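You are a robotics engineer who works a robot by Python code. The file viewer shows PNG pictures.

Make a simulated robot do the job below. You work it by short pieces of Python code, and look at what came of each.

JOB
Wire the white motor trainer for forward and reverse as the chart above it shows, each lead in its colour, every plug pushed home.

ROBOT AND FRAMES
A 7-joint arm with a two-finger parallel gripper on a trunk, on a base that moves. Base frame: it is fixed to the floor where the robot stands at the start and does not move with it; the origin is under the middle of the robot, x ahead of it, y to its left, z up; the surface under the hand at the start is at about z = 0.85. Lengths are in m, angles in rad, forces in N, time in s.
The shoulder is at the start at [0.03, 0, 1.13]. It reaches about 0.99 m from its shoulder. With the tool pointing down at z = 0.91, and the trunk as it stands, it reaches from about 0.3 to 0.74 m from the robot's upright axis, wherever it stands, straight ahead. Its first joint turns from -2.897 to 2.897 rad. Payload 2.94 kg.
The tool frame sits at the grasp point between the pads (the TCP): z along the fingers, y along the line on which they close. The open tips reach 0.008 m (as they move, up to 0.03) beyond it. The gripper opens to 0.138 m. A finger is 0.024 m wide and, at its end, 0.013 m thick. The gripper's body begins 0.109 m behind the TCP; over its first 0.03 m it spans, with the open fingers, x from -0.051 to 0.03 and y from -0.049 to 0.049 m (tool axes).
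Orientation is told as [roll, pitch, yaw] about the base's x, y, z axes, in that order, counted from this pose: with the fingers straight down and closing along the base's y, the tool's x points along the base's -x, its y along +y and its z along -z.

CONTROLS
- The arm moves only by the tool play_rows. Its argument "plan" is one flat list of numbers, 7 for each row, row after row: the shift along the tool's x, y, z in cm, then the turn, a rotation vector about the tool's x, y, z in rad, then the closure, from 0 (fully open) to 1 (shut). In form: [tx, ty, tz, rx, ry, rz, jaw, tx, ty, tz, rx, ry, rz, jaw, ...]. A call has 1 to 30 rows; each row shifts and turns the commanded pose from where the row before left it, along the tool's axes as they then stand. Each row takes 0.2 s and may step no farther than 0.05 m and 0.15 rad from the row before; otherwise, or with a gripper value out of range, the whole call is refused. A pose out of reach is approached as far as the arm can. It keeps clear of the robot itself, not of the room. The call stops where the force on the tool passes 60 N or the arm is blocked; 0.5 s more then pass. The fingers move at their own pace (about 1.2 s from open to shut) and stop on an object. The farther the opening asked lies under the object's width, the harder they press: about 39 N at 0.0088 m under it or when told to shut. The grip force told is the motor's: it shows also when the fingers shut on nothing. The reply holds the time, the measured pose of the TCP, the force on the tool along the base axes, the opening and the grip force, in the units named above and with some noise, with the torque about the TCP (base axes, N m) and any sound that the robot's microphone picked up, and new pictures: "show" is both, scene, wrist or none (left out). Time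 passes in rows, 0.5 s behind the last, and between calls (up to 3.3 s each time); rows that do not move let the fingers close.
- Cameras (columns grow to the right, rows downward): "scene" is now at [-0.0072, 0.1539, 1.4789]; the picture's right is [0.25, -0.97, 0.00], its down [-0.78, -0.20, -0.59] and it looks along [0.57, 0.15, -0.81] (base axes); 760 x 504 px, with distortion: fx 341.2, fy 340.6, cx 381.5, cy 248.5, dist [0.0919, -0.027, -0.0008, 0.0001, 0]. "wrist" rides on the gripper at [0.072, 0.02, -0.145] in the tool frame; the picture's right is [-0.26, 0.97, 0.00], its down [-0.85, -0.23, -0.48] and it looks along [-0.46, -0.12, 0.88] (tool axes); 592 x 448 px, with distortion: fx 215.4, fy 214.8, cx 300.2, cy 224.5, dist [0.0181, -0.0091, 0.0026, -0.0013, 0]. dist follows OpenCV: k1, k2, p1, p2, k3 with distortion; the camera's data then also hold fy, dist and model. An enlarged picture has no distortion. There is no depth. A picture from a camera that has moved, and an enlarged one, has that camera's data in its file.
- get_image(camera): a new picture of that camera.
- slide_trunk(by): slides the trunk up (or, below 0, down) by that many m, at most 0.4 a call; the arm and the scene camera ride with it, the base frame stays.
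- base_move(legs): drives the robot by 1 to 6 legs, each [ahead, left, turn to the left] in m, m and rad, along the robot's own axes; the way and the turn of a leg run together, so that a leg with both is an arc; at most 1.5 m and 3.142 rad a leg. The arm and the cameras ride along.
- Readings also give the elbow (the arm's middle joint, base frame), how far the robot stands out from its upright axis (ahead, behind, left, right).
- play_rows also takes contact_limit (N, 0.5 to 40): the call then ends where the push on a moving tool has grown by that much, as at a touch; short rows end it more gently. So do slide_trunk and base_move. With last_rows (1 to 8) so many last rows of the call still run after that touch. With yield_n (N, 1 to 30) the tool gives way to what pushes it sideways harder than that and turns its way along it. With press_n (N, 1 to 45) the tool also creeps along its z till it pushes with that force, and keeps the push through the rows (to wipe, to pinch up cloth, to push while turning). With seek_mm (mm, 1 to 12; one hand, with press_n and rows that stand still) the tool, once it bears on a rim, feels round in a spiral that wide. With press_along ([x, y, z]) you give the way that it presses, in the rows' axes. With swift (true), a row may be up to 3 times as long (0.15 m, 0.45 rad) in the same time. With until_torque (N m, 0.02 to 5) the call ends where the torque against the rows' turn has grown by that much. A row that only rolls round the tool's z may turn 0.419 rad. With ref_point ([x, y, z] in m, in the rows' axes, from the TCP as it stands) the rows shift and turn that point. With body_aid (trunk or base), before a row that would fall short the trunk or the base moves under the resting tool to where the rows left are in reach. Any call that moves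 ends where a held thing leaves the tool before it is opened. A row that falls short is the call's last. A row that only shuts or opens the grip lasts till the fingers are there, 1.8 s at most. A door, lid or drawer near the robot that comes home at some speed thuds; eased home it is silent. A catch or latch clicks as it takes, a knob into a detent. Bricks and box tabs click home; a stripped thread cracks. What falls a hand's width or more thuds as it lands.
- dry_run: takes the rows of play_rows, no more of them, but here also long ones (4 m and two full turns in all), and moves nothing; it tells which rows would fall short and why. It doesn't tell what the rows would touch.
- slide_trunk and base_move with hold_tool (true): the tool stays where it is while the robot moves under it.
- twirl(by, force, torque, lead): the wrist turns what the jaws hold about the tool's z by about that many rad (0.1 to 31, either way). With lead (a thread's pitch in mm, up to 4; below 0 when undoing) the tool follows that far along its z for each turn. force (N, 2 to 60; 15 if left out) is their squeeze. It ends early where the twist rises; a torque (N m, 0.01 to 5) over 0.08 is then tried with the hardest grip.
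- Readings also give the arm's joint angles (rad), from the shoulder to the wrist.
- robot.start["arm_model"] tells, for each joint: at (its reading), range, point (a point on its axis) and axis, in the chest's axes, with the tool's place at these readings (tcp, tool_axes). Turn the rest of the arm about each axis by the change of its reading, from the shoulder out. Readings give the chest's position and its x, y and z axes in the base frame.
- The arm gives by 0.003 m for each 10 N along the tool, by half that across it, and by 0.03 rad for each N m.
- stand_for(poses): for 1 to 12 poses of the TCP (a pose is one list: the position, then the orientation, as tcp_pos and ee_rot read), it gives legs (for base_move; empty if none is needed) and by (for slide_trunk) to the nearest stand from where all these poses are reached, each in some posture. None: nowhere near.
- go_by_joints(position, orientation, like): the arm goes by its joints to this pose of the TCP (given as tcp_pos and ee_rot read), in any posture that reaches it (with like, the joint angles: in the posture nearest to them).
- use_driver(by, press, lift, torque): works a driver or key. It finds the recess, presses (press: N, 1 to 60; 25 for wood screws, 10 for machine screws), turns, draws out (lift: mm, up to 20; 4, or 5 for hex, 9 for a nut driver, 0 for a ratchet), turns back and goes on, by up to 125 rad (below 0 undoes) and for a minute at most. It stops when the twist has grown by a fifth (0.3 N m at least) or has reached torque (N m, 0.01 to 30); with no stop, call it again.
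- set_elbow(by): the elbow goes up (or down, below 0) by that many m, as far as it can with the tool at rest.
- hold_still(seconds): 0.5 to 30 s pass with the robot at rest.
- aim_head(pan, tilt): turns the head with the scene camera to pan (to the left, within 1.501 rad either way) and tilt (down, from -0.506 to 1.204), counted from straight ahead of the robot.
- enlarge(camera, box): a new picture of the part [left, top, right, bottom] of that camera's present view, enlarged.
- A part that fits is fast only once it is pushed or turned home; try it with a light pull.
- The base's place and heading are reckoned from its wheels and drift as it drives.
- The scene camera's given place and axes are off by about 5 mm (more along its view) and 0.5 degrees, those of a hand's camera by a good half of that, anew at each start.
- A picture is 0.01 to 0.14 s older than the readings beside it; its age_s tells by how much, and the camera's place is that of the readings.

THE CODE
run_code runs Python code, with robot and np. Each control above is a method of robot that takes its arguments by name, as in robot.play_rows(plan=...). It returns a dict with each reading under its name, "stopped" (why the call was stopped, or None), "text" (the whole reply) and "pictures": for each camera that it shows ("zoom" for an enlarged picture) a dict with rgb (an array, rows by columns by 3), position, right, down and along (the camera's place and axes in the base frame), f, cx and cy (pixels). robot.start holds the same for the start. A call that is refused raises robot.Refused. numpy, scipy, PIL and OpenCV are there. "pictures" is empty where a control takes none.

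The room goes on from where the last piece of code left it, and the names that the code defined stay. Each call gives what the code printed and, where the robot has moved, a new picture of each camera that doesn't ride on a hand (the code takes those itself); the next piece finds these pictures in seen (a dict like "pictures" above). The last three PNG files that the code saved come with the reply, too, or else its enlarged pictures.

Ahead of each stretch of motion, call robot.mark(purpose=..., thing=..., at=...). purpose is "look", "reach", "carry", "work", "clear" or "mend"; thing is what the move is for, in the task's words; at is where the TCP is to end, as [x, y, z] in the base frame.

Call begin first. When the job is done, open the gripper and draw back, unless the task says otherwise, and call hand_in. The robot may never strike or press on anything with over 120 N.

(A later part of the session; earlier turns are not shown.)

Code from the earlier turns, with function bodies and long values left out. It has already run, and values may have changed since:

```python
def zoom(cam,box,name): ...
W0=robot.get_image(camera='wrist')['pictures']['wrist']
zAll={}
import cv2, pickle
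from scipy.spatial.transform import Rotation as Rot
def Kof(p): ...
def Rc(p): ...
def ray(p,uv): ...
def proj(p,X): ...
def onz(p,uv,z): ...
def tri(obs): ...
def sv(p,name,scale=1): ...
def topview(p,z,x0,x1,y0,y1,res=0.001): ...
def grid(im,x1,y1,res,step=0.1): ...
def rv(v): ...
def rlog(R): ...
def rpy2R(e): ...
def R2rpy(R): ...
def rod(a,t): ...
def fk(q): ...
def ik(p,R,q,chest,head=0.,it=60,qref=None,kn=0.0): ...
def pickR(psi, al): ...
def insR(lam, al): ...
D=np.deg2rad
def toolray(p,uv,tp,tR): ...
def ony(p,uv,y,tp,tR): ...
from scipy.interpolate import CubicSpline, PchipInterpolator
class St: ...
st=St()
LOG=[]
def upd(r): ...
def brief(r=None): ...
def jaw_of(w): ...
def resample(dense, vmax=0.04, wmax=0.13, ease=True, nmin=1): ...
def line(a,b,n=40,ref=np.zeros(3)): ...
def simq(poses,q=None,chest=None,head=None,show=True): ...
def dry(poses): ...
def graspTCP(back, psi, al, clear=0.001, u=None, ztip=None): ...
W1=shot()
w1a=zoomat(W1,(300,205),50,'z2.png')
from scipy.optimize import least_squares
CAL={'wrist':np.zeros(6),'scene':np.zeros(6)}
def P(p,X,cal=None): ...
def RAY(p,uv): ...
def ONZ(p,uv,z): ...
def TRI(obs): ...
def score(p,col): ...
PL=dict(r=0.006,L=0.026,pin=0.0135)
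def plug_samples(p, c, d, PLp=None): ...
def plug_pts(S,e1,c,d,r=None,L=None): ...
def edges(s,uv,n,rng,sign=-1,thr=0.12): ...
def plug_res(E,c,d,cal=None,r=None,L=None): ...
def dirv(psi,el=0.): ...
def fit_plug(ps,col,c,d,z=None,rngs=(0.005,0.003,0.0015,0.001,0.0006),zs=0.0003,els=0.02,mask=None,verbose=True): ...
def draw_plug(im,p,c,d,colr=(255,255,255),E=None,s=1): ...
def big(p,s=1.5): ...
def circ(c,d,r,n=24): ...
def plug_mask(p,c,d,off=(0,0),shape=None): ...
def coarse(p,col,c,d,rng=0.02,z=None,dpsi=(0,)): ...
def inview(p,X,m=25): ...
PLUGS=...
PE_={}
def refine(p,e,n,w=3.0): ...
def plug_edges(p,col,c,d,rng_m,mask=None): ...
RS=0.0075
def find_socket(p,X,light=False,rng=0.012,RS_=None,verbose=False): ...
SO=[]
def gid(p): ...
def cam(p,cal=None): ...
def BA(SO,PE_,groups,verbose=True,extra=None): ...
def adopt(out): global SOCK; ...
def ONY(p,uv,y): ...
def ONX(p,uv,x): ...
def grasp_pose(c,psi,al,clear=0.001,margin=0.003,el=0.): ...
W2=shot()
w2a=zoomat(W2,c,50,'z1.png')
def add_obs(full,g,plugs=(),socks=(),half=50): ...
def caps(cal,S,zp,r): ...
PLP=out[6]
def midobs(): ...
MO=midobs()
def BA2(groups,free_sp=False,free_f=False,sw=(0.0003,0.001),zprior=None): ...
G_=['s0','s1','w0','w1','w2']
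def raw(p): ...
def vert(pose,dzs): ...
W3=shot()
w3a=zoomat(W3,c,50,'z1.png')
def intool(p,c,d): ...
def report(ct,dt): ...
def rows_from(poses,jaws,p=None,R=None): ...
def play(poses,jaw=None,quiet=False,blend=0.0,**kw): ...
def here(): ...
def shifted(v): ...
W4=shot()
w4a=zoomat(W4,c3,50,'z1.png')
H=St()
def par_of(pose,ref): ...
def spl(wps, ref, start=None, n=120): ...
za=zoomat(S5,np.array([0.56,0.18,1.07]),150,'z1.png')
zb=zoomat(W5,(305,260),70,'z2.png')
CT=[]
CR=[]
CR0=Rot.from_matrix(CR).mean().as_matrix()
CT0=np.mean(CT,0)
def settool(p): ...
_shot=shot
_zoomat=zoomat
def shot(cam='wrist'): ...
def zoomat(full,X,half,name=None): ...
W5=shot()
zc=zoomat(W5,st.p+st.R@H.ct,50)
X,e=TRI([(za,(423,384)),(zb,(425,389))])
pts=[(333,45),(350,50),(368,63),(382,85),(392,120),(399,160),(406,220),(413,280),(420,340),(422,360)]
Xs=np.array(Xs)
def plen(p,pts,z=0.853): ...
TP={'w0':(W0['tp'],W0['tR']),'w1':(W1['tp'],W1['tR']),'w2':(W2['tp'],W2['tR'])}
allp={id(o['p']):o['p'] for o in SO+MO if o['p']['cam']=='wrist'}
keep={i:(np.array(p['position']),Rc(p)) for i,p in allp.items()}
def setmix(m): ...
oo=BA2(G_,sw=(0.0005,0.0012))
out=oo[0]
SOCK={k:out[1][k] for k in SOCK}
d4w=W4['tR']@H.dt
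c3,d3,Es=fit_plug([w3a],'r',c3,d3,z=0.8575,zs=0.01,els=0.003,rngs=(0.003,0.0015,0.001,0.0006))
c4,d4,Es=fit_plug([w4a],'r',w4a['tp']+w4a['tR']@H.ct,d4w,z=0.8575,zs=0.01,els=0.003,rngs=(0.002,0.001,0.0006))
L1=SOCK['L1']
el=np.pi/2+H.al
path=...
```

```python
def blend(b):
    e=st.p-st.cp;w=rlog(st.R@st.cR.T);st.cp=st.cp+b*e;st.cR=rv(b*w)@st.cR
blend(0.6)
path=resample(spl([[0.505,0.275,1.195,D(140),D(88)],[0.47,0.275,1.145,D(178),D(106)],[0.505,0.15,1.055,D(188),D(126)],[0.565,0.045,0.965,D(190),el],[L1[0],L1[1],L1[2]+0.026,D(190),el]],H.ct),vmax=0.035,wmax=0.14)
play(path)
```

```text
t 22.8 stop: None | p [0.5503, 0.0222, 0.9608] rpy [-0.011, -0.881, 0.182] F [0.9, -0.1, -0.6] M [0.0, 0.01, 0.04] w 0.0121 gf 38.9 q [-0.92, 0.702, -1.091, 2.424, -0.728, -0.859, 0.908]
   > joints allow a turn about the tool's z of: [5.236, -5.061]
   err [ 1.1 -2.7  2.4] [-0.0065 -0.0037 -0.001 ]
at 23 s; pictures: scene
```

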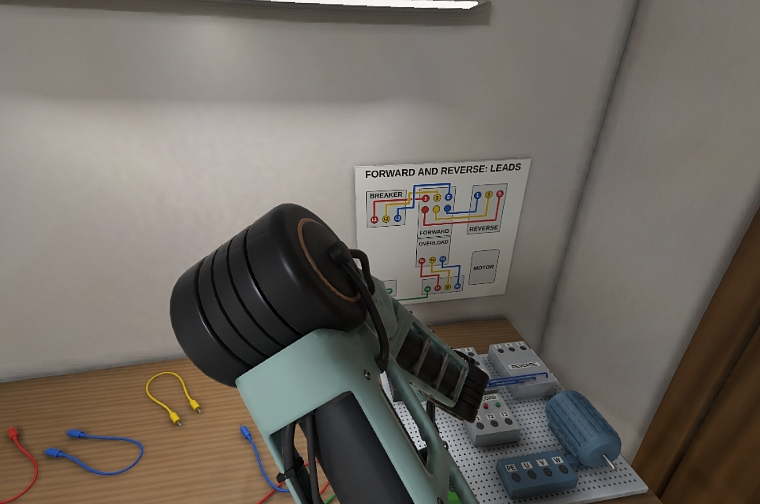

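```python
W6=shot();sv(W6,'w.png',2)
w6a=zoomat(W6,st.p+st.R@(H.ct+H.dt*0.008),55,'z1.png')
S6=shot('scene');s6a=zoomat(S6,np.array([0.57,0.12,0.92]),110,'z2.png')
```

```text
at 23 s; pictures: w.png, z1.png, z2.png
```

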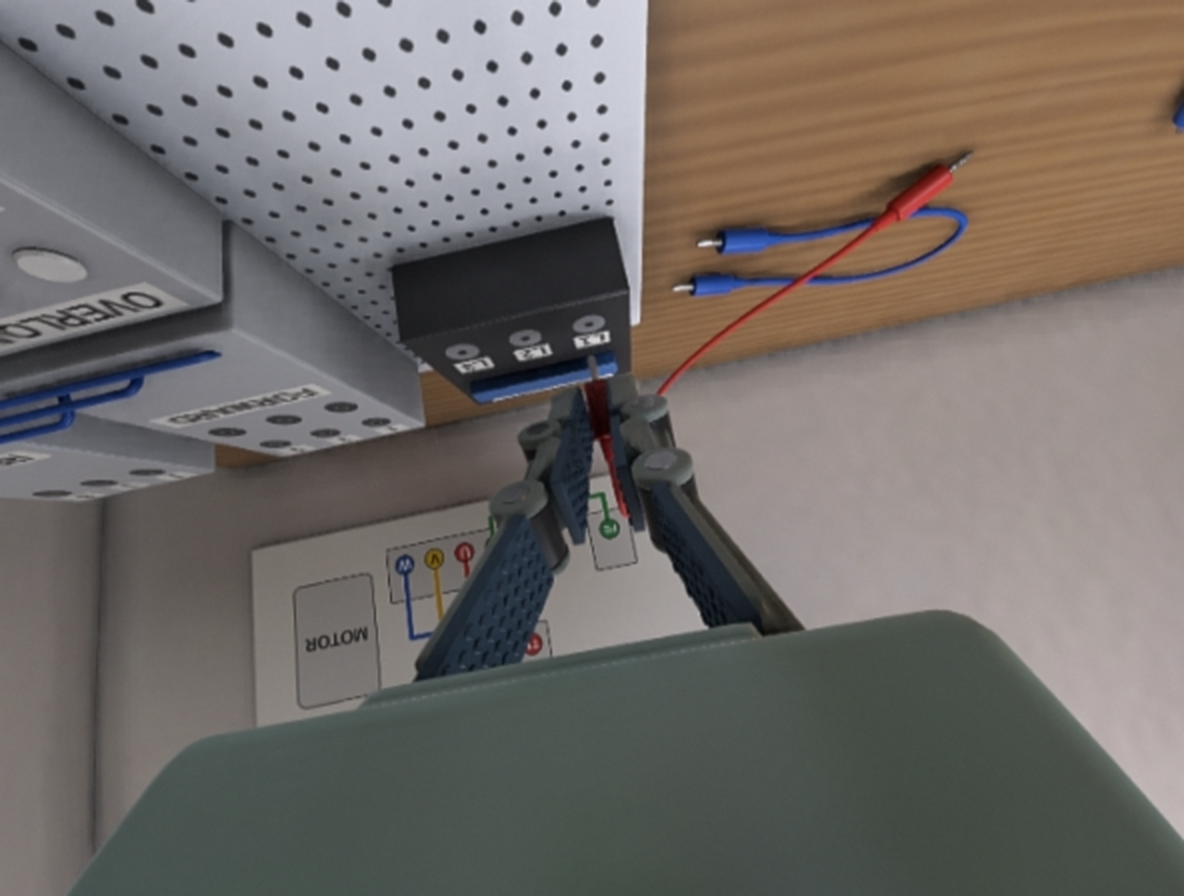

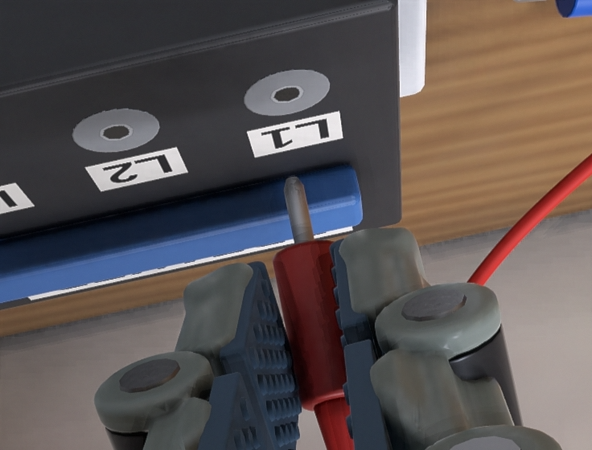

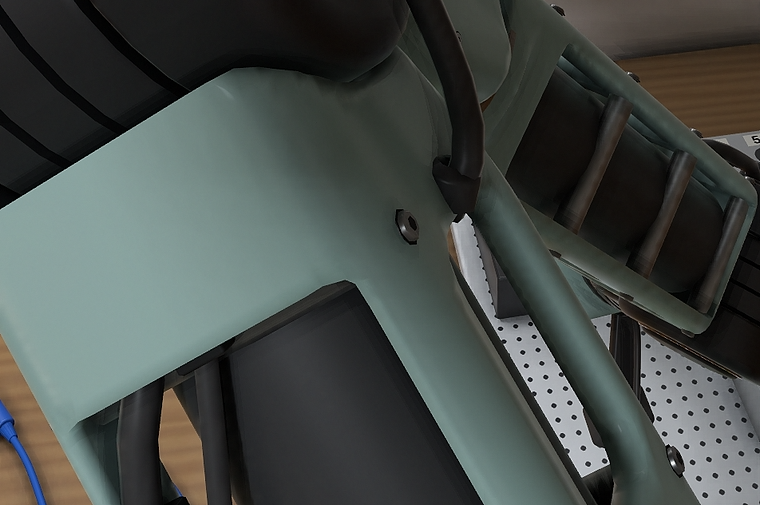

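```python
GN=[10]
def register(full,keys=None,sp=0.003,sr=0.004,rng=0.006,verbose=True,extra=(),skip=()):
    # finds the sockets in enlargements and solves this picture's own pose error against the board
    GN[0]+=1;g=full['cam'][0]+str(GN[0]);base=CAL.get(full.get('g'),np.zeros(6)).copy();CAL[g]=base.copy();full['g']=g
    keys=[k for k in (keys or SOCK) if k not in skip and k not in DONE and inview(full,SOCK[k],10)];Z=[];obs=[]
    for p in extra:p['g']=g;Z.append(p)
    half=50 if full['cam']=='wrist' else 63
    kz={}
    for k in keys:
        z=next((z for z in Z if inview(z,SOCK[k],45)),None)
        if z is None: z=zoomat(full,SOCK[k],half);z['g']=g;Z.append(z)
        kz[k]=z
    for rg in (rng,0.002):
        obs=[]
        for k in keys:
            try:o=find_socket(kz[k],SOCK[k],k[0]=='L',rg)
            except Exception as e:o=None
            if o is not None and o['n']>=30 and abs(o['r']-RS)<0.0005:o['k']=k;obs.append(o)
        if not obs:print('no sockets');return None
        def f(x):
            CAL[g]=base+x*1e-3
            return np.r_[np.concatenate([(P(o['p'],SOCK[o['k']])[0]-o['uv'])/0.5 for o in obs]),x[:3]*1e-3/sp,x[3:]*1e-3/sr]
        s=least_squares(f,(CAL[g]-base)*1e3,loss='soft_l1',f_scale=2);f(s.x)
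    if verbose:
        print('reg',np.round(s.x,2),'sd',np.round(np.sqrt(np.diag(np.linalg.inv(s.jac.T@s.jac))),2))
        print('   ',{o['k']:np.round(P(o['p'],SOCK[o['k']])[0]-o['uv'],1).tolist() for o in obs})
    full['obs']=obs;return obs
DONE=set()
def truetool(p):
    # the tool's pose in the board's frame, as this (registered) wrist picture gives it
    o,R=cam(p);d=CAL['wrist'];Rn=R@rv(d[3:]).T;on=o-Rn@d[:3];tR=Rn@CR0.T;return on-tR@CT0,tR
def held(p,col,ct,dt,verbose=True,sa=0.03,sv_=0.0007):
    tp,tR=truetool(p);al0=np.arctan2(dt[0],dt[2]);n0=np.array([np.cos(al0),0,-np.sin(al0)]);x=np.zeros(5)
    def un(x):
        al=al0+x[3]*0.02;d=np.array([np.sin(al),dt[1]+x[4]*0.01,np.cos(al)]);return ct+x[:3]*1e-3,d/np.linalg.norm(d)
    def mask(p_,X,S):
        y=((X-tp)@tR)[:,1];return y<0.0015
    for rg in(0.002,0.001,0.0006):
        c,d=un(x);E=plug_edges(p,col,tp+tR@c,tR@d,rg,mask)
        def f(x):
            c,d=un(x);return np.r_[plug_res(E,tp+tR@c,tR@d)/0.7,(c[1]-d[1]*0.02-YC)/0.0003,d[1]/0.01,x[3]*0.02/sa,((c-d*0.02)-(ct-dt*0.02))@n0/sv_]
        s=least_squares(f,x,loss='soft_l1',f_scale=1.);x=s.x
    c,d=un(x)
    if verbose:print('held n',len(E['S']),'moved',np.round((c-ct)*1e3,2),end=' ');report(c,d)
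    return c,d
YC=-0.0002
obs=register(W6,extra=[w6a])
tp,tR=truetool(w6a);print('tool by picture - reading',(tp-np.array(st.r['tcp_pos']))*1e3,rlog(tR@rpy2R(st.r['ee_rot']).T))
ct,dt=held(w6a,'r',H.ct,H.dt)
for nm,(c_,d_) in {'grasp':(H.ct,H.dt),'now':(ct,dt)}.items(): print(nm,'tip-socket',(tp+tR@(c_+d_*0.014)-L1)*1e3,'dir',tR@d_)
im=draw_plug(big(w6a,2),w6a,tp+tR@H.ct,tR@H.dt,s=2);sv(im,'z1.png')
w6b=zoomat(W6,(455,100),50,'z2.png');w6b['g']=W6['g']
```

```text
reg [ 0.45 -1.41 -1.43 -1.33  2.01 -2.46] sd [0.15 0.41 0.22 1.99 0.71 0.49]
    {'L1': [-0.1, 0.1], 'L2': [0.0, 0.0], 'L3': [-0.0, -0.3], 'F1a': [0.2, 0.1], 'F3a': [0.1, 0.1], 'F5a': [-0.1, 0.1], 'F1b': [0.1, 0.1], 'F3b': [-0.1, 0.0], 'F5b': [-0.2, 0.1], 'R1': [0.2, -0.1], 'R3': [0.1, -0.0], 'R5': [-0.1, -0.0]}
tool by picture - reading [-0.3854  0.5211  0.4409] [-0.0012 -0.0014  0.0014]
held n 24 moved [-0.62  0.17  1.12] tool c [ 6.9816  0.0075 38.5488] alpha 46.9 dy 0.008 | axis over C1 6.0 face past C2 2.9
grasp tip-socket [ 0.9172 -2.5484 14.9156] dir [ 0.0052 -0.0082 -1.    ]
now tip-socket [ 2.9206 -1.9033 14.7097] dir [ 0.0618  0.0106 -0.998 ]
at 23 s; pictures: z1.png, z2.png
```

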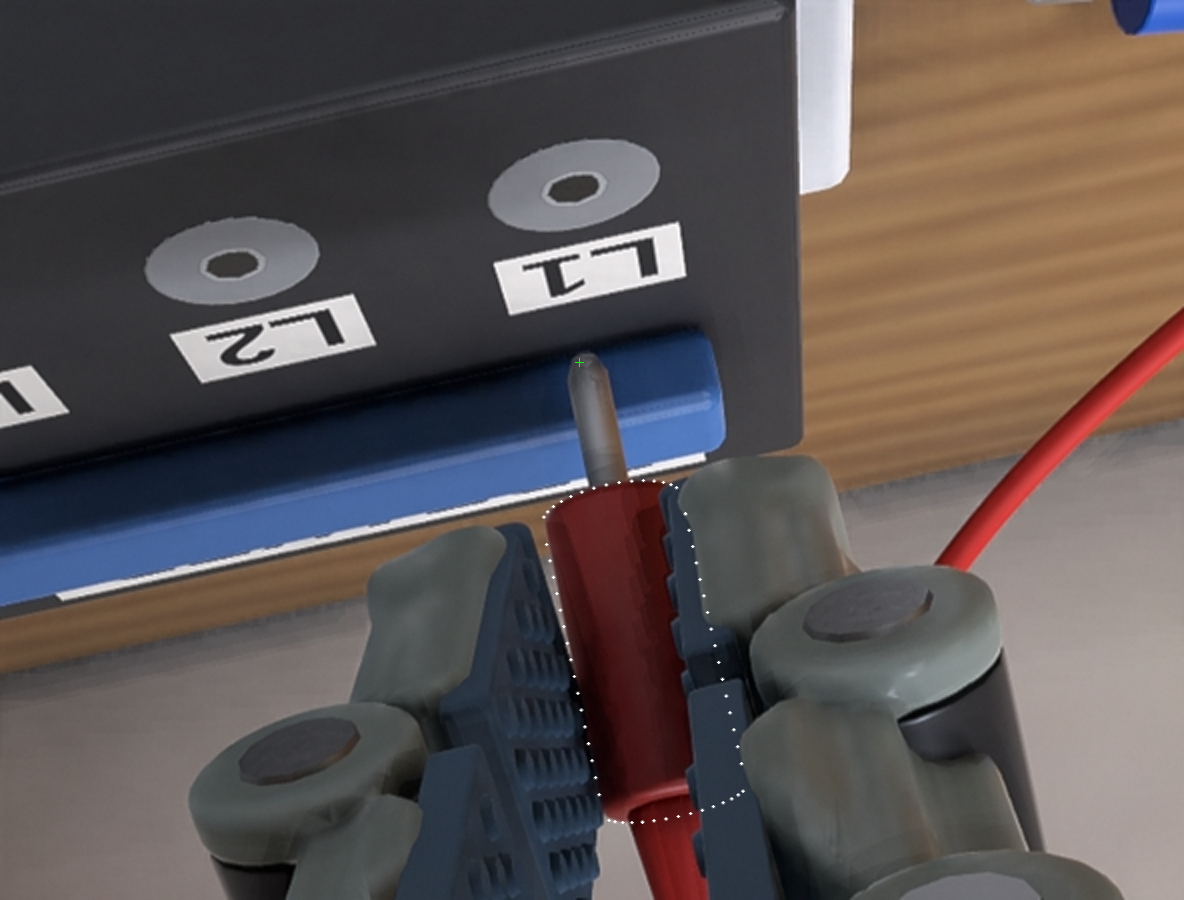

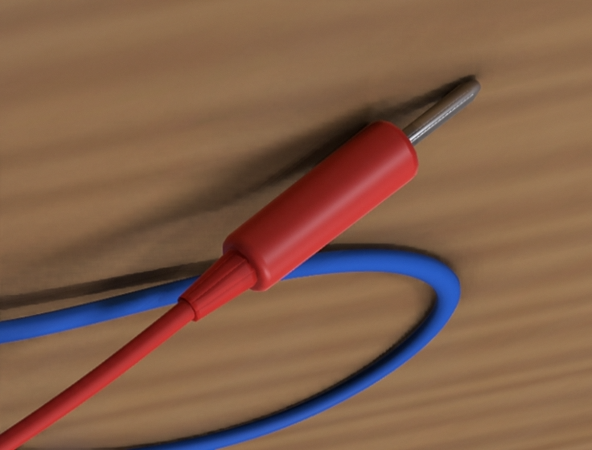

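```python
PL.update(r=0.006,L=0.026,b=0.0009,pin=0.014,bias=0.4)
def plug_pts(S,e1,c,d,r=None,L=None,b=None):
    r=r or PL['r'];L=L or PL['L'];b=PL['b'] if b is None else b;e1=e1-d*(e1@d);e1=e1/np.linalg.norm(e1);e2=np.cross(d,e1)
    return c-np.outer(b+S[:,0]*(L-2*b),d)+(r-b)*(np.outer(np.cos(S[:,1]),e1)+np.outer(np.sin(S[:,1]),e2))
def plug_outline(p,S,e1,c,d,cal=None,r=None,L=None,b=None):
    b=PL['b'] if b is None else b
    X=plug_pts(S,e1,c,d,r,L,b);S2=S.copy();S2[S[:,2]==0,0]+=0.01;S2[S[:,2]>0,1]+=0.01
    o,R=cam(p,cal);v=X-o;tg=plug_pts(S2,e1,c,d,r,L,b)-X;N=np.cross(v,tg);N/=np.linalg.norm(N,axis=1)[:,None]+1e-15
    N*=np.sign(((X-(c-d*0.013))*N).sum(1))[:,None]
    return X+N*b,N
def plug_edges(p,col,c,d,rng_m,mask=None):
    S,e1=plug_samples(p,c,d);X,N=plug_outline(p,S,e1,c,d);uv=P(p,X)
    S2=S.copy();S2[S[:,2]==0,0]+=0.01;S2[S[:,2]>0,1]+=0.01
    tg=P(p,plug_pts(S2,e1,c,d))-P(p,plug_pts(S,e1,c,d));n=np.c_[tg[:,1],-tg[:,0]];n/=np.linalg.norm(n,axis=1)[:,None]+1e-12
    n*=np.sign(((P(p,X+N*1e-4)-uv)*n).sum(1))[:,None];ce=P(p,c-d*PL['L']/2)[0]
    ppm=p['f']/((c-cam(p)[0])@cam(p)[1][:,2])
    e,ok=edges(score(p,col),uv,n,max(2.0,rng_m*ppm),thr=0.10)
    ax=P(p,np.array([c,c-d*PL['L']]));a=(ax[1]-ax[0])/np.linalg.norm(ax[1]-ax[0]);lat=np.abs((uv-ce)@np.array([a[1],-a[0]]))/ppm
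    ok&=~((S[:,2]==2)&(lat<0.0043));ok&=~((S[:,2]==1)&(lat<0.0026))
    if mask is not None: ok&=mask(p,X,S)
    return dict(p=p,S=S[ok],e1=e1,n=n[ok],e=refine(p,e[ok],n[ok]),ppm=ppm)
def plug_res(E,c,d,cal=None,r=None,L=None,b=None):
    if len(E['S'])==0:return np.zeros(0)
    return ((P(E['p'],plug_outline(E['p'],E['S'],E['e1'],c,d,cal,r,L,b)[0],cal)-E['e'])*E['n']).sum(1)-PL['bias']
def draw_plug(im,p,c,d,colr=(255,255,255),E=None,s=1):
    S,e1=plug_samples(p,c,d);pts=list(P(p,plug_outline(p,S,e1,c,d)[0]));e2=np.cross(d,e1)
    for uv in pts: cv2.circle(im,tuple(np.round(((uv+0.5)*s-0.5)*16).astype(int).tolist()),16,colr,-1,cv2.LINE_AA,4)
    for a in np.arange(0.002,0.0115,0.0015):
        for sg in(1,-1):
            uv=P(p,c+d*a+e2*sg*0.002)[0];cv2.circle(im,tuple(np.round(((uv+0.5)*s-0.5)*16).astype(int).tolist()),16,(0,255,0),-1,cv2.LINE_AA,4)
    uv=P(p,c+d*PL['pin'])[0];cv2.drawMarker(im,tuple(np.round((uv+0.5)*s-0.5).astype(int).tolist()),(0,255,0),cv2.MARKER_CROSS,9,1)
    return im
EE=[]
for k in PE_:
    for E,c,d in PE_[k]:
        if len(E['S'])>=44 and k in out[1] and k!='Ba2':
            m=out[1][k];d0=PLP[k][1];EE.append((plug_edges(E['p'],PLUGS[k][0],m+d0*0.013,d0,0.0008),m,d0))
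def f(x):
    PL['bias']=x[3];return np.concatenate([plug_res(E,m+d0*x[1]*0.5e-3,d0,None,x[0]*1e-3,x[1]*1e-3,x[2]*1e-3) for E,m,d0 in EE])
s=least_squares(f,[6,26,0.9,0.4],loss='soft_l1',f_scale=0.4);print(s.x,np.median(np.abs(s.fun)))
PL.update(r=s.x[0]*1e-3,L=s.x[1]*1e-3,b=s.x[2]*1e-3,bias=s.x[3])
for p in (w2a,w3a,w1a): c_,d_,_=fit_plug([p],'r',*PLP['Ra1'],rngs=(0.003,0.0015,0.001,0.0006))
c3,d3,Es=fit_plug([w3a],'r',c3,d3,z=0.8575,zs=0.01,els=0.003,rngs=(0.001,0.0006));report(*intool(w3a,c3,d3))
c4,d4,Es=fit_plug([w4a],'r',c4,d4,z=0.8575,zs=0.01,els=0.003,rngs=(0.001,0.0006));report(*intool(w4a,c4,d4))
ct,dt=held(w6a,'r',H.ct,H.dt)
def crop(p,X,h=70,s=5,draw=None):
    u,v=np.round(P(p,X)[0]).astype(int);im=big(p,s)
    if draw: im=draw(im,s)
    im=cv2.copyMakeBorder(im,h*s,h*s,h*s,h*s,cv2.BORDER_CONSTANT)
    return im[v*s:(v+2*h)*s,u*s:(u+2*h)*s]
sv(np.hstack([crop(w3a,c3+d3*0.003,draw=lambda im,s:draw_plug(im,w3a,c3,d3,s=s)),crop(w6a,tp+tR@(ct+dt*0.003),draw=lambda im,s:draw_plug(im,w6a,tp+tR@ct,tR@dt,s=s))]),'z1.png')
```

```text
[ 5.9802 25.8394  0.4776  0.545 ] 0.18996933481144396
plug [0.6858 0.1138 0.858 ] dir [ 0.08   0.996 -0.032] psi 85.4 el -1.8 [(48, 0.12)]
plug [0.6865 0.1146 0.857 ] dir [ 0.081  0.997 -0.001] psi 85.4 el -0.1 [(48, 0.13)]
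plug [0.6862 0.114  0.8572] dir [ 0.083  0.996 -0.011] psi 85.2 el -0.6 [(48, 0.16)]
plug [0.6865 0.1146 0.857 ] dir [ 0.081  0.997 -0.   ] psi 85.4 el -0.0 [(48, 0.12)]
tool c [ 7.3688 -0.2818 36.938 ] alpha 50.3 dy -0.002 | axis over C1 6.3 face past C2 1.5
plug [0.6855 0.1141 0.8572] dir [0.078 0.997 0.   ] psi 85.5 el 0.0 [(27, 0.35)]
tool c [ 7.8899 -0.177  37.277 ] alpha 50.3 dy -0.007 | axis over C1 6.3 face past C2 2.1
held n 24 moved [-0.2   0.22  0.85] tool c [ 7.4041  0.0613 38.2818] alpha 48.2 dy 0.012 | axis over C1 6.0 face past C2 2.8
at 23 s; pictures: z1.png
```

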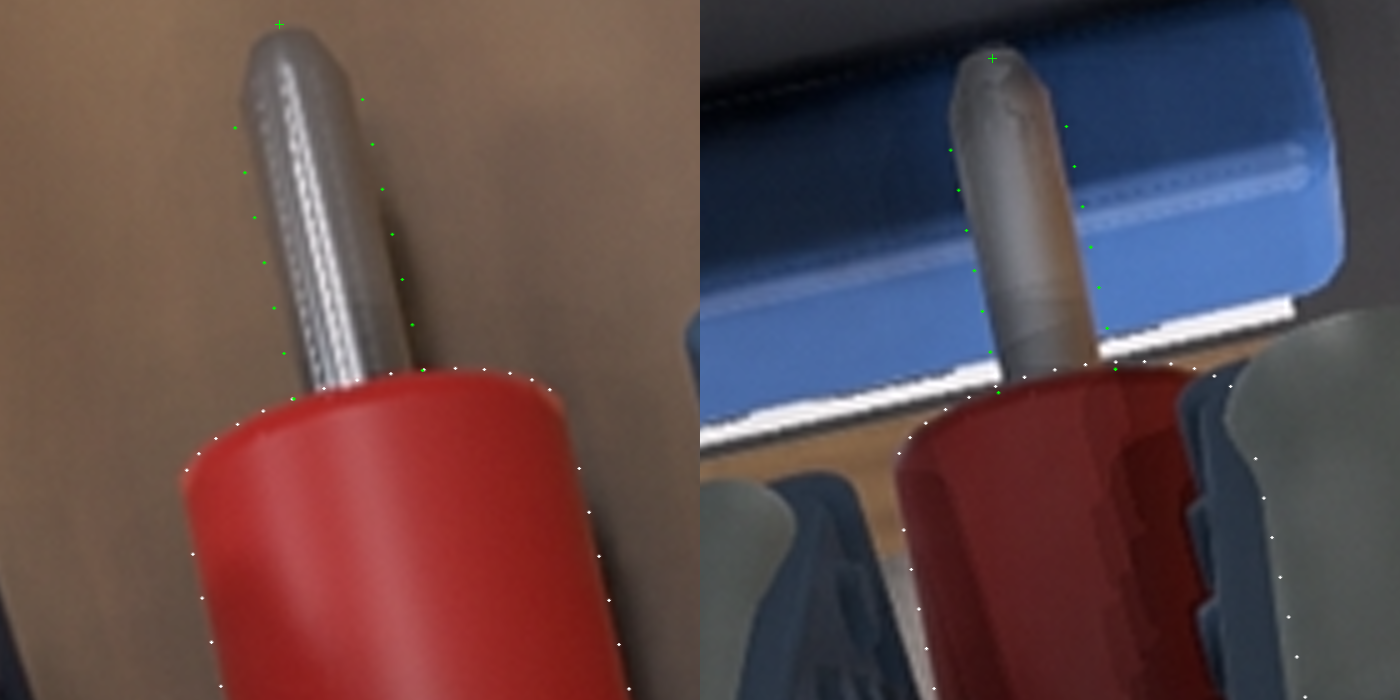

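```python
H.ct,H.dt=intool(w4a,c4,d4)
ct,dt=held(w6a,'r',H.ct,H.dt,sa=0.003)
def aim(p,ct,dt,S,h):
    # commanded pose that puts the pin upright with its tip h over socket S
    tp,tR=truetool(p);d=tR@dt;w=np.cross(d,[0,0,-1.]);Rn=rv(w)@tR;pn=S+np.array([0,0,h])-Rn@(ct+dt*PL['pin'])
    print('tip-socket',np.round((tp+tR@(ct+dt*PL['pin'])-S)*1e3,2),'tilt',np.round(w,3))
    return (st.cp+pn-tp,rv(w)@st.cR)
a=aim(w6a,ct,dt,L1,0.003)
robot.mark(purpose='work',thing='push the red plug into L1',at=list(a[0]-[0,0,0.017]))
play(resample(line(here(),a,5),vmax=0.007,ease=False))
W7=shot();w7a=zoomat(W7,st.p+st.R@(H.ct+H.dt*0.008),50)
register(W7,extra=[w7a]);ct,dt=held(w7a,'r',H.ct,H.dt,sa=0.003);a=aim(w7a,ct,dt,L1,0.003)
def showtip(p,ct,dt,name='z1.png'):
    tp,tR=truetool(p);sv(draw_plug(big(p,2),p,tp+tR@ct,tR@dt,s=2),name)
showtip(w7a,ct,dt)
```

```text
held n 24 moved [-0.14  0.33  0.51] tool c [ 7.7455  0.1496 37.7847] alpha 50.3 dy 0.016 | axis over C1 5.8 face past C2 2.3
tip-socket [ 1.01 -1.99 14.58] tilt [-0.008  0.003  0.   ]
t 23.8 stop: None | p [0.5489, 0.0248, 0.9486] rpy [-0.011, -0.881, 0.18] F [-0.5, -0.7, -0.6] M [0.03, 0.01, 0.04] w 0.0121 gf 39.1 q [-0.908, 0.737, -1.063, 2.428, -0.686, -0.883, 0.894]
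   > joints allow a turn about the tool's z of: [5.236, -5.061]
   err [ 0.6 -2.5  1.7] [ 0.0016 -0.0063 -0.003 ]
reg [ 1.25 -1.1  -1.98 -1.75 -0.38 -0.19] sd [0.14 0.4  0.21 1.96 0.69 0.48]
    {'L1': [-0.1, -0.0], 'L2': [-0.1, -0.2], 'L3': [0.3, -0.3], 'F1a': [-0.0, 0.1], 'F3a': [-0.1, 0.1], 'F5a': [0.2, 0.1], 'F1b': [0.0, 0.2], 'F3b': [0.1, 0.2], 'F5b': [-0.1, 0.2], 'R1': [0.0, -0.2], 'R3': [0.2, -0.1], 'R5': [-0.2, -0.2]}
held n 24 moved [0.12 0.33 0.01] tool c [ 8.0105  0.1556 37.2827] alpha 50.3 dy 0.007 | axis over C1 6.4 face past C2 2.2
tip-socket [-0.48  0.24  3.1 ] tilt [0.001 0.004 0.   ]
at 24 s; pictures: scene, z1.png
```

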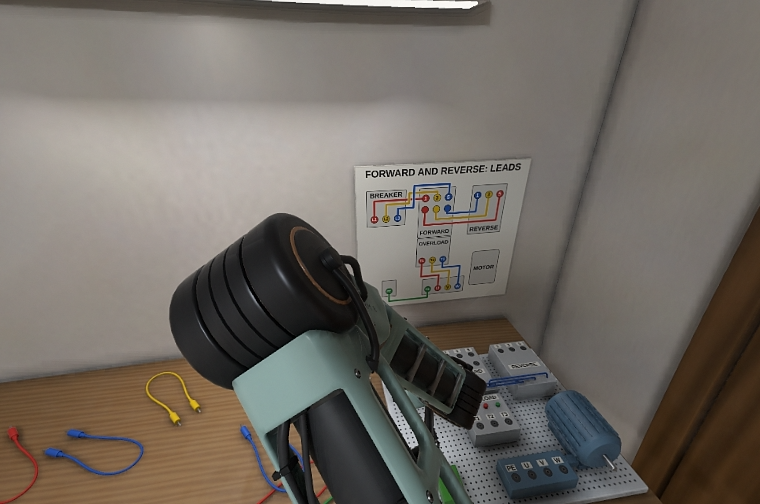

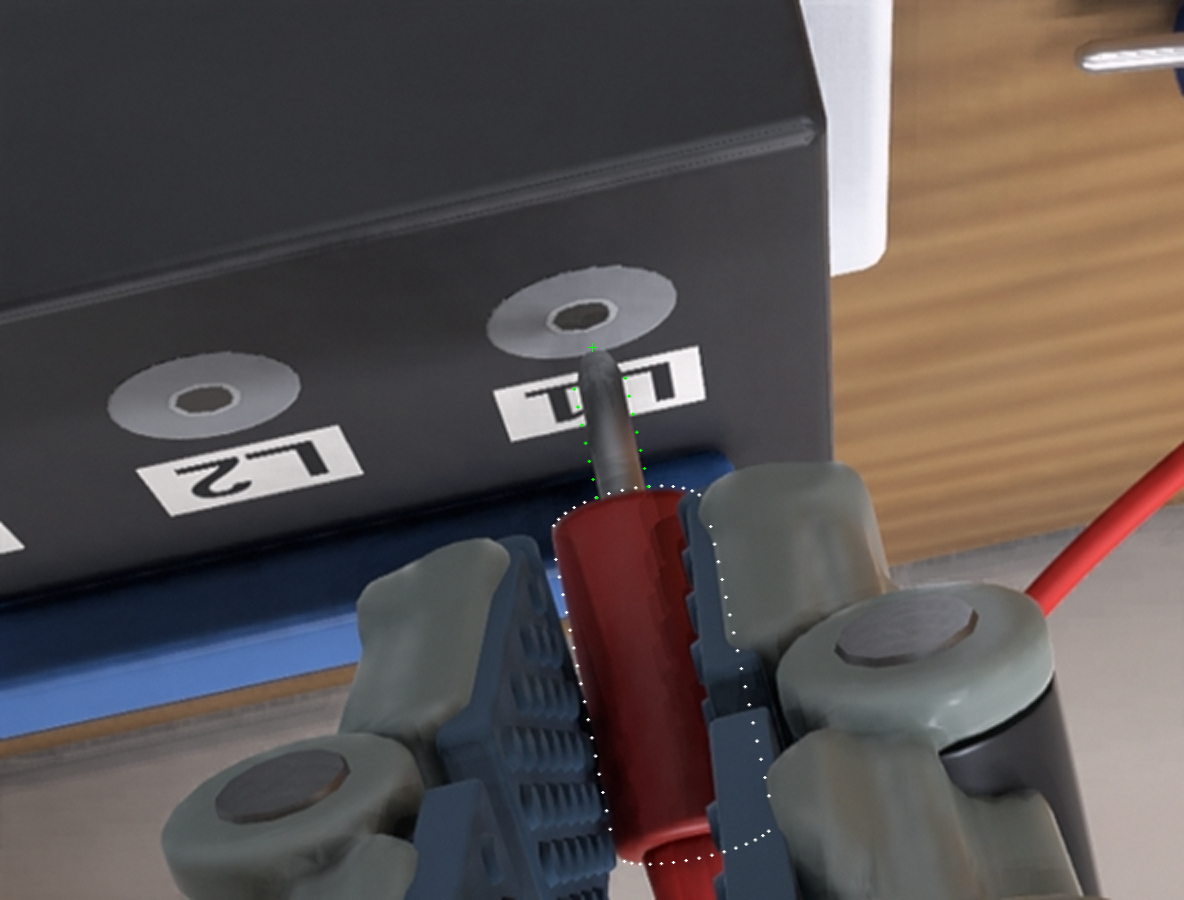

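```python
z0=st.p[2]
a=(a[0]+np.array([0,-0.0002,0]),st.cR.copy())
path=vert(a,-np.arange(0.0015,0.021,0.0015))
r=play(path,contact_limit=8)
print('dz',(st.p[2]-z0)*1e3)
def look_in(col,S,ct,dt,name='z1.png',skip=()):
    W=shot();z=zoomat(W,st.p+st.R@(ct+dt*0.002),50);register(W,extra=[z],skip=skip,verbose=False)
    c,d=held(z,col,ct,dt,sa=0.01);tp,tR=truetool(z);print('face-socket',np.round((tp+tR@c-S)*1e3,2));sv(z,name,2);return W,z,c,d
W8,w8a,c_,d_=look_in('r',L1,ct,dt,skip=['L1'])
```

```text
t 26.9 stop: stopped in row 11: the force on the tool changed by as much as was asked; the commanded pose now lies on the row's line, as far along as the tool got | p [0.5488, 0.0236, 0.9364] rpy [-0.013, -0.881, 0.187] F [-1.4, 0.0, -1.4] M [-0.03, 0.06, 0.0] w 0.0121 gf 38.5 q [-0.883, 0.773, -1.031, 2.424, -0.653, -0.913, 0.876]
   > joints allow a turn about the tool's z of: [5.236, -4.887]
   > stopped in row 11: the force on the tool changed by as much as was asked; the commanded pose now lies on the row's line, as far along as the tool got
   err [0. 0. 0.] [0. 0. 0.]
dz -13.409276918052381
held n 24 moved [-0.13 -0.05  0.22] tool c [ 7.8758  0.1066 37.5041] alpha 50.2 dy 0.006 | axis over C1 6.2 face past C2 2.3
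face-socket [-0.54 -0.    4.72]
at 27 s; pictures: scene, z1.png
```

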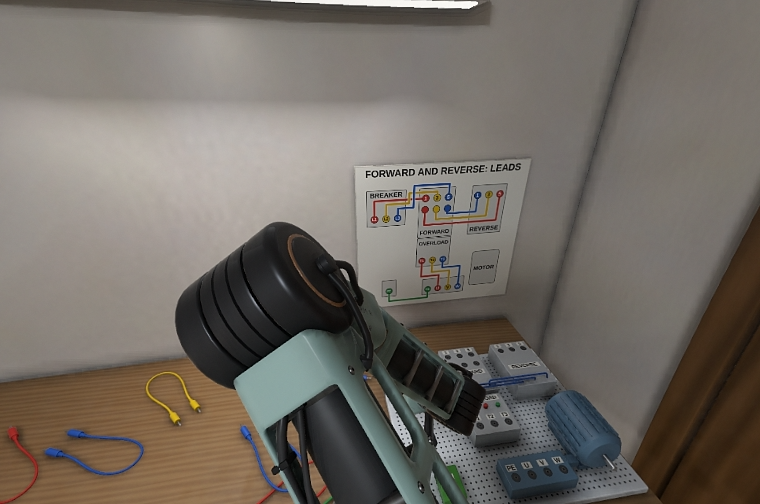

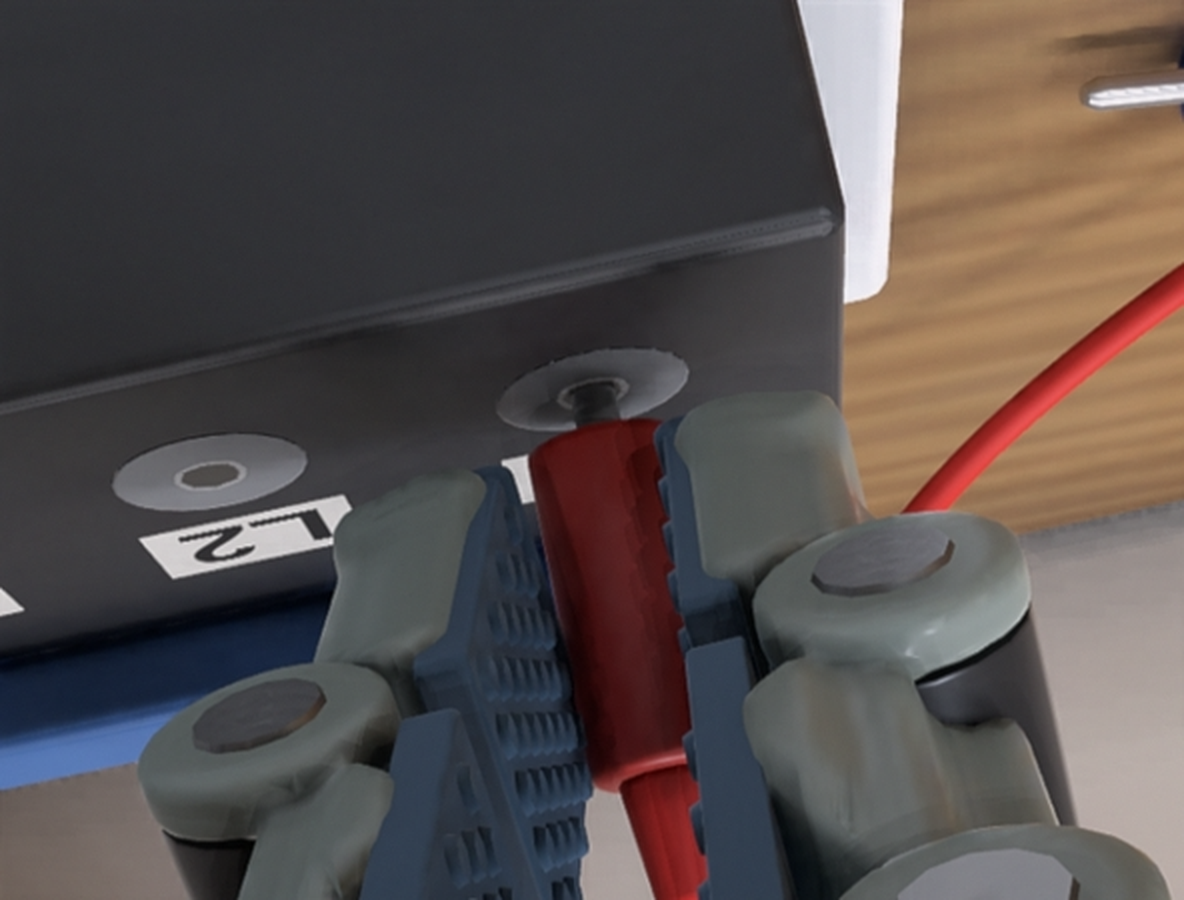

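```python
fw=st.R[:,2].copy();fw[2]=0;fw/=np.linalg.norm(fw)
b=here();z0=st.p[2]
path=[(b[0]+np.array([0,0,-t])+fw*min(t,0.004)*0.2,b[1]) for t in np.arange(0.0015,0.0125,0.0015)]
r=play(path,contact_limit=24)
print('dz',(st.p[2]-z0)*1e3)
W9,w9a,c_,d_=look_in('r',L1,ct,dt,skip=['L1'])
```

```text
t 28.8 stop: None | p [0.5489, 0.0234, 0.9319] rpy [-0.018, -0.895, 0.189] F [-4.6, 0.5, 16.5] M [0.1, -0.26, 0.07] w 0.0121 gf 38.8 q [-0.873, 0.803, -1.012, 2.426, -0.611, -0.942, 0.857]
   > joints allow a turn about the tool's z of: [5.236, -4.887]
   > heard: snap
   err [-0.7 -0.3  7.5] [-0.0005 -0.0143 -0.0019]
dz -5.823586194686037
held n 24 moved [-0.01 -0.05  0.01] tool c [ 7.9955  0.1071 37.2927] alpha 50.4 dy 0.003 | axis over C1 6.4 face past C2 2.2
face-socket [-0.31  0.11  0.29]
at 29 s; pictures: scene, z1.png
```

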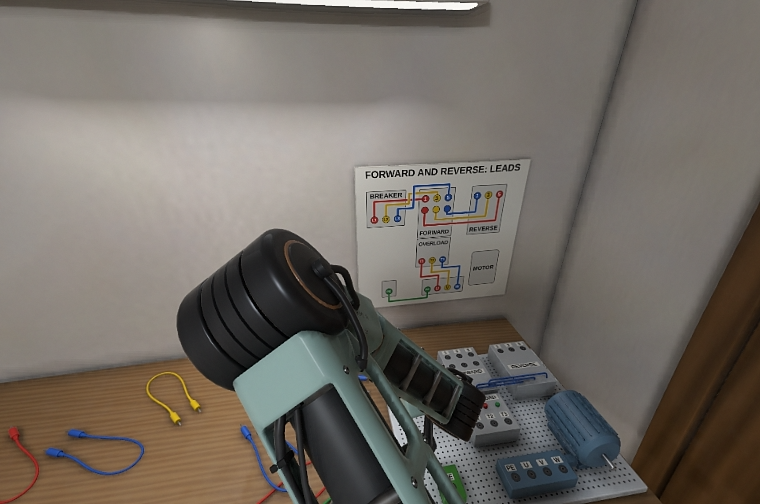

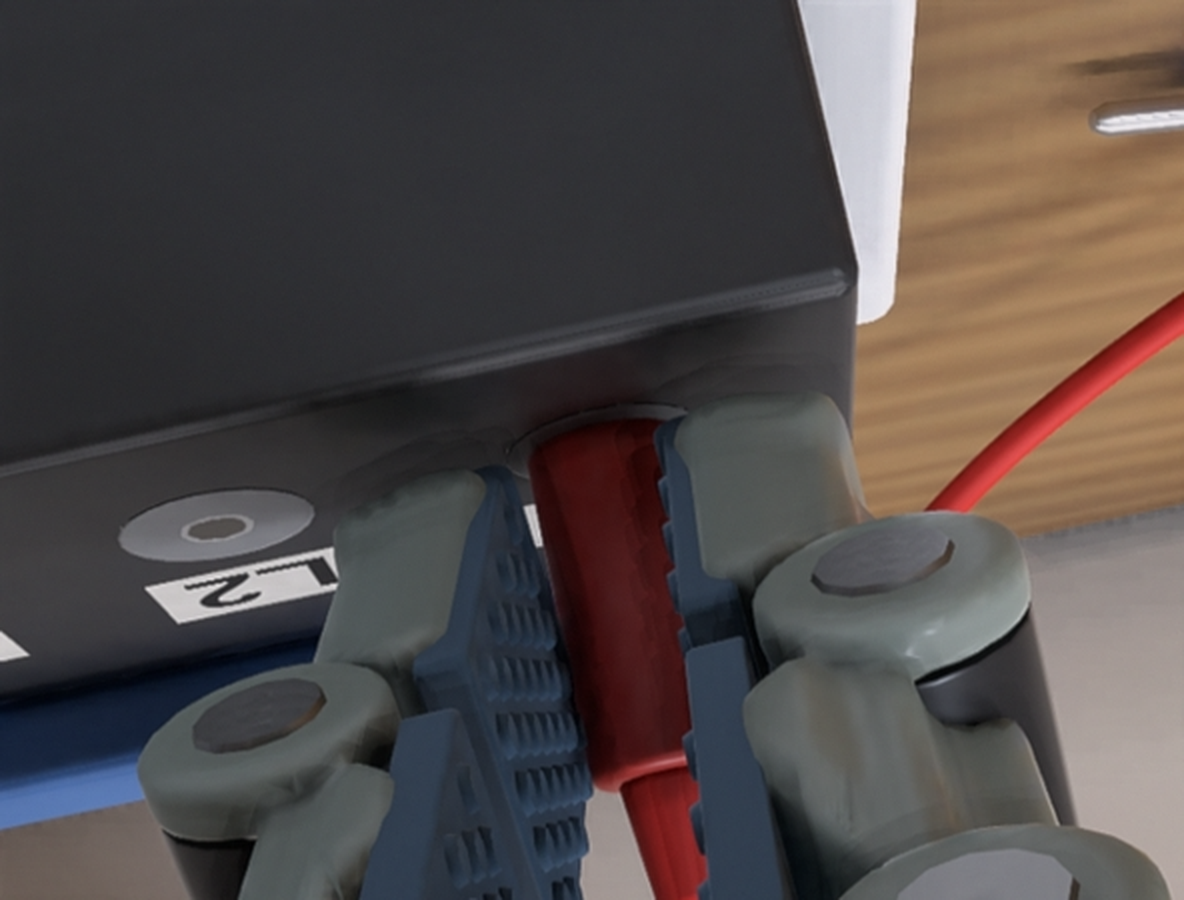

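```python
e=st.p-st.cp;b=here()
path=[(b[0]+np.array([-0.0005,-0.0002,0.0045]),b[1]),(b[0]+np.array([-0.001,-0.0003,0.0088]),b[1])]
path+=[path[-1]]*2
r=play(path)
W10,w10a,c_,d_=look_in('r',L1,ct,dt,skip=['L1'])
sv(W10,'w.png',2)
```

```text
t 29.6 stop: None | p [0.5492, 0.0234, 0.9323] rpy [-0.018, -0.879, 0.192] F [-0.4, 1.7, 0.5] M [0.07, -0.04, 0.05] w 0.0121 gf 39.2 q [-0.873, 0.784, -1.016, 2.423, -0.641, -0.916, 0.864]
   > mean force: [-0.38, 2.43, 0.09]
   > joints allow a turn about the tool's z of: [5.236, -4.887]
   err [ 0.6 -0.  -0.9] [-0.0035  0.0014  0.0011]
held n 24 moved [-0.12 -0.03  0.16] tool c [ 7.8905  0.1256 37.4428] alpha 50.3 dy 0.004 | axis over C1 6.2 face past C2 2.2
face-socket [-0.33  0.09  0.28]
at 30 s; pictures: scene, z1.png, w.png
```

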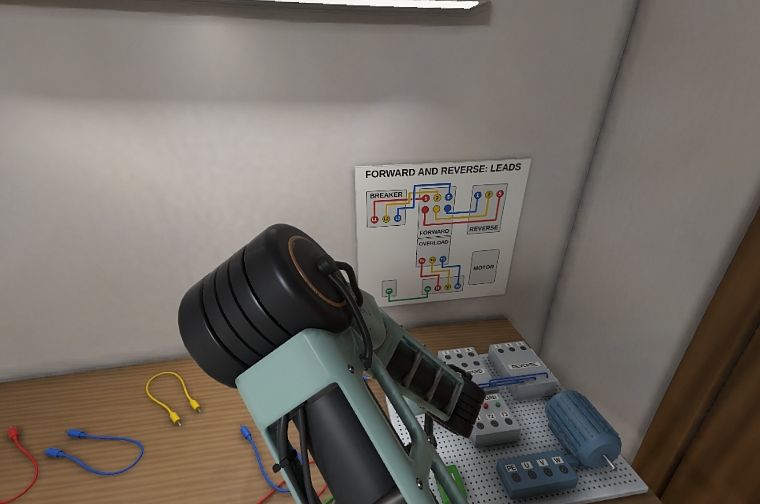

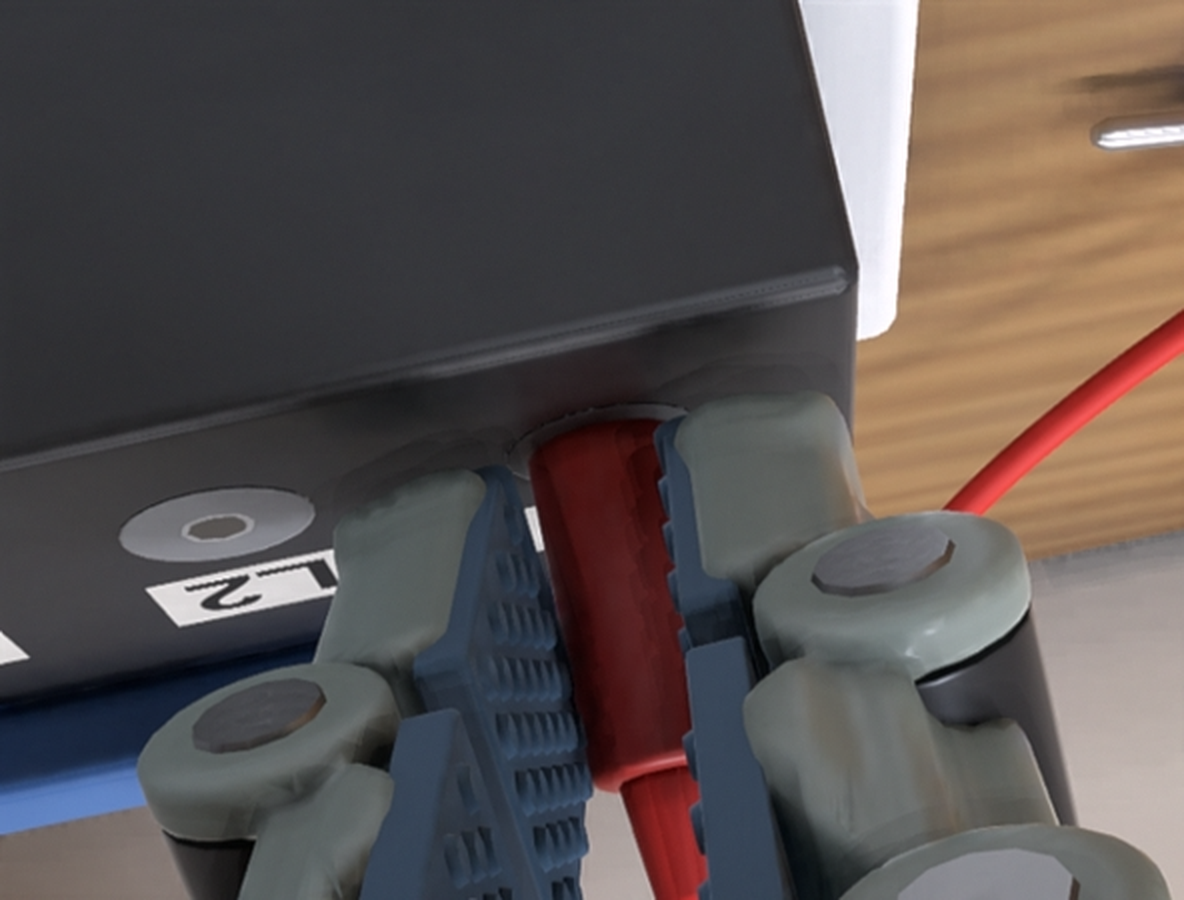

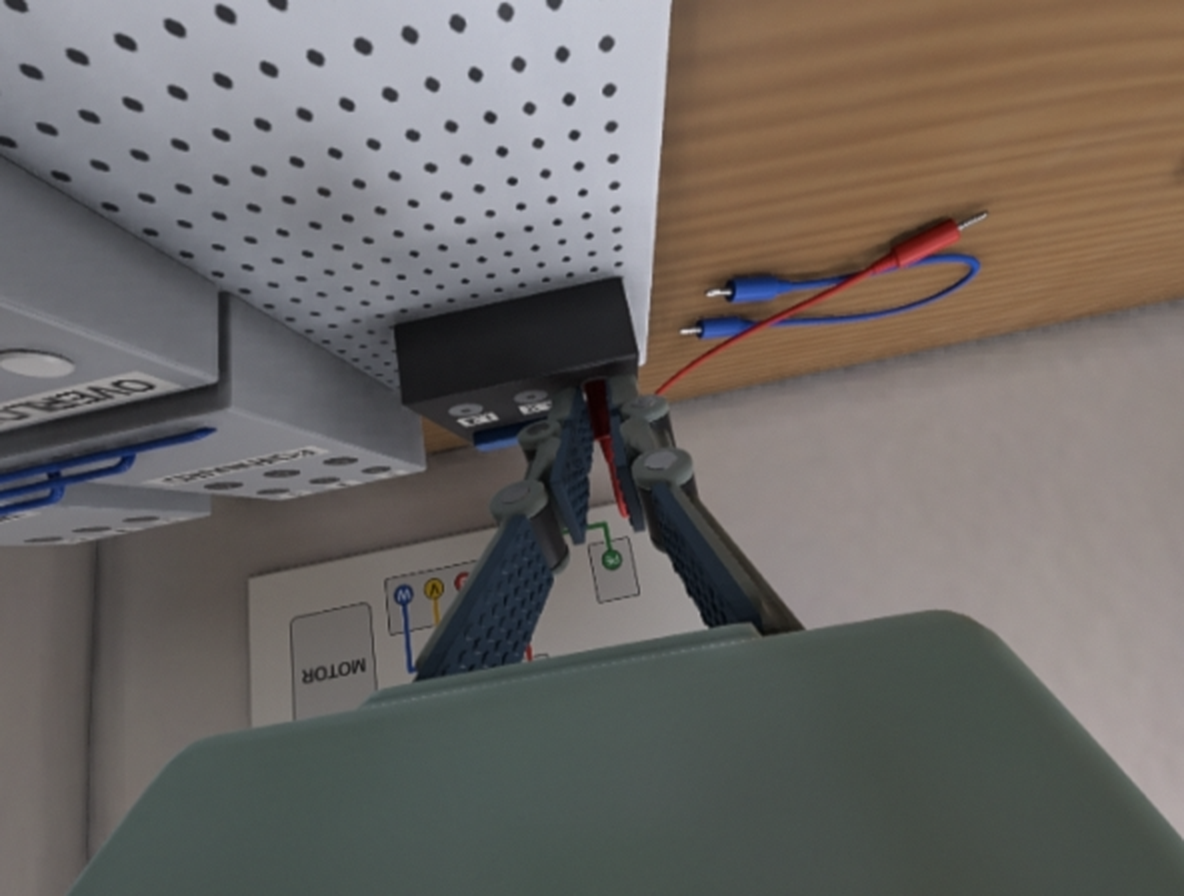

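```python
a=shifted([0,0.0006,0.0017])
r=play([a,a,a])
W10,w10a,c_,d_=look_in('r',L1,ct,dt,skip=['L1'])
w10b=zoomat(W10,(465,120),50);w10b['g']=W10['g']
def from_px(p,uvF,uvB,zF=0.8565,zB=None):
    F=ONZ(p,uvF,zF);B=ONZ(p,uvB,zB or zF);d=(F-B)/np.linalg.norm(F-B);return F,d
sv(w10b,'z2.png')
```

```text
t 30.3 stop: None | p [0.5499, 0.0241, 0.9311] rpy [-0.021, -0.872, 0.194] F [1.0, 3.2, -4.8] M [0.08, 0.07, 0.07] w 0.0121 gf 38.6 q [-0.874, 0.777, -1.018, 2.421, -0.649, -0.908, 0.867]
   > mean force: [-0.01, 2.46, -4.05]
   > joints allow a turn about the tool's z of: [5.236, -4.887]
   err [ 1.3  0.1 -3.8] [-0.0067  0.0079  0.0009]
held n 24 moved [-0.18  0.01  0.21] tool c [ 7.8336  0.1657 37.4939] alpha 50.3 dy 0.005 | axis over C1 6.1 face past C2 2.2
face-socket [-0.49  0.08  0.35]
at 30 s; pictures: scene, z1.png, z2.png
```

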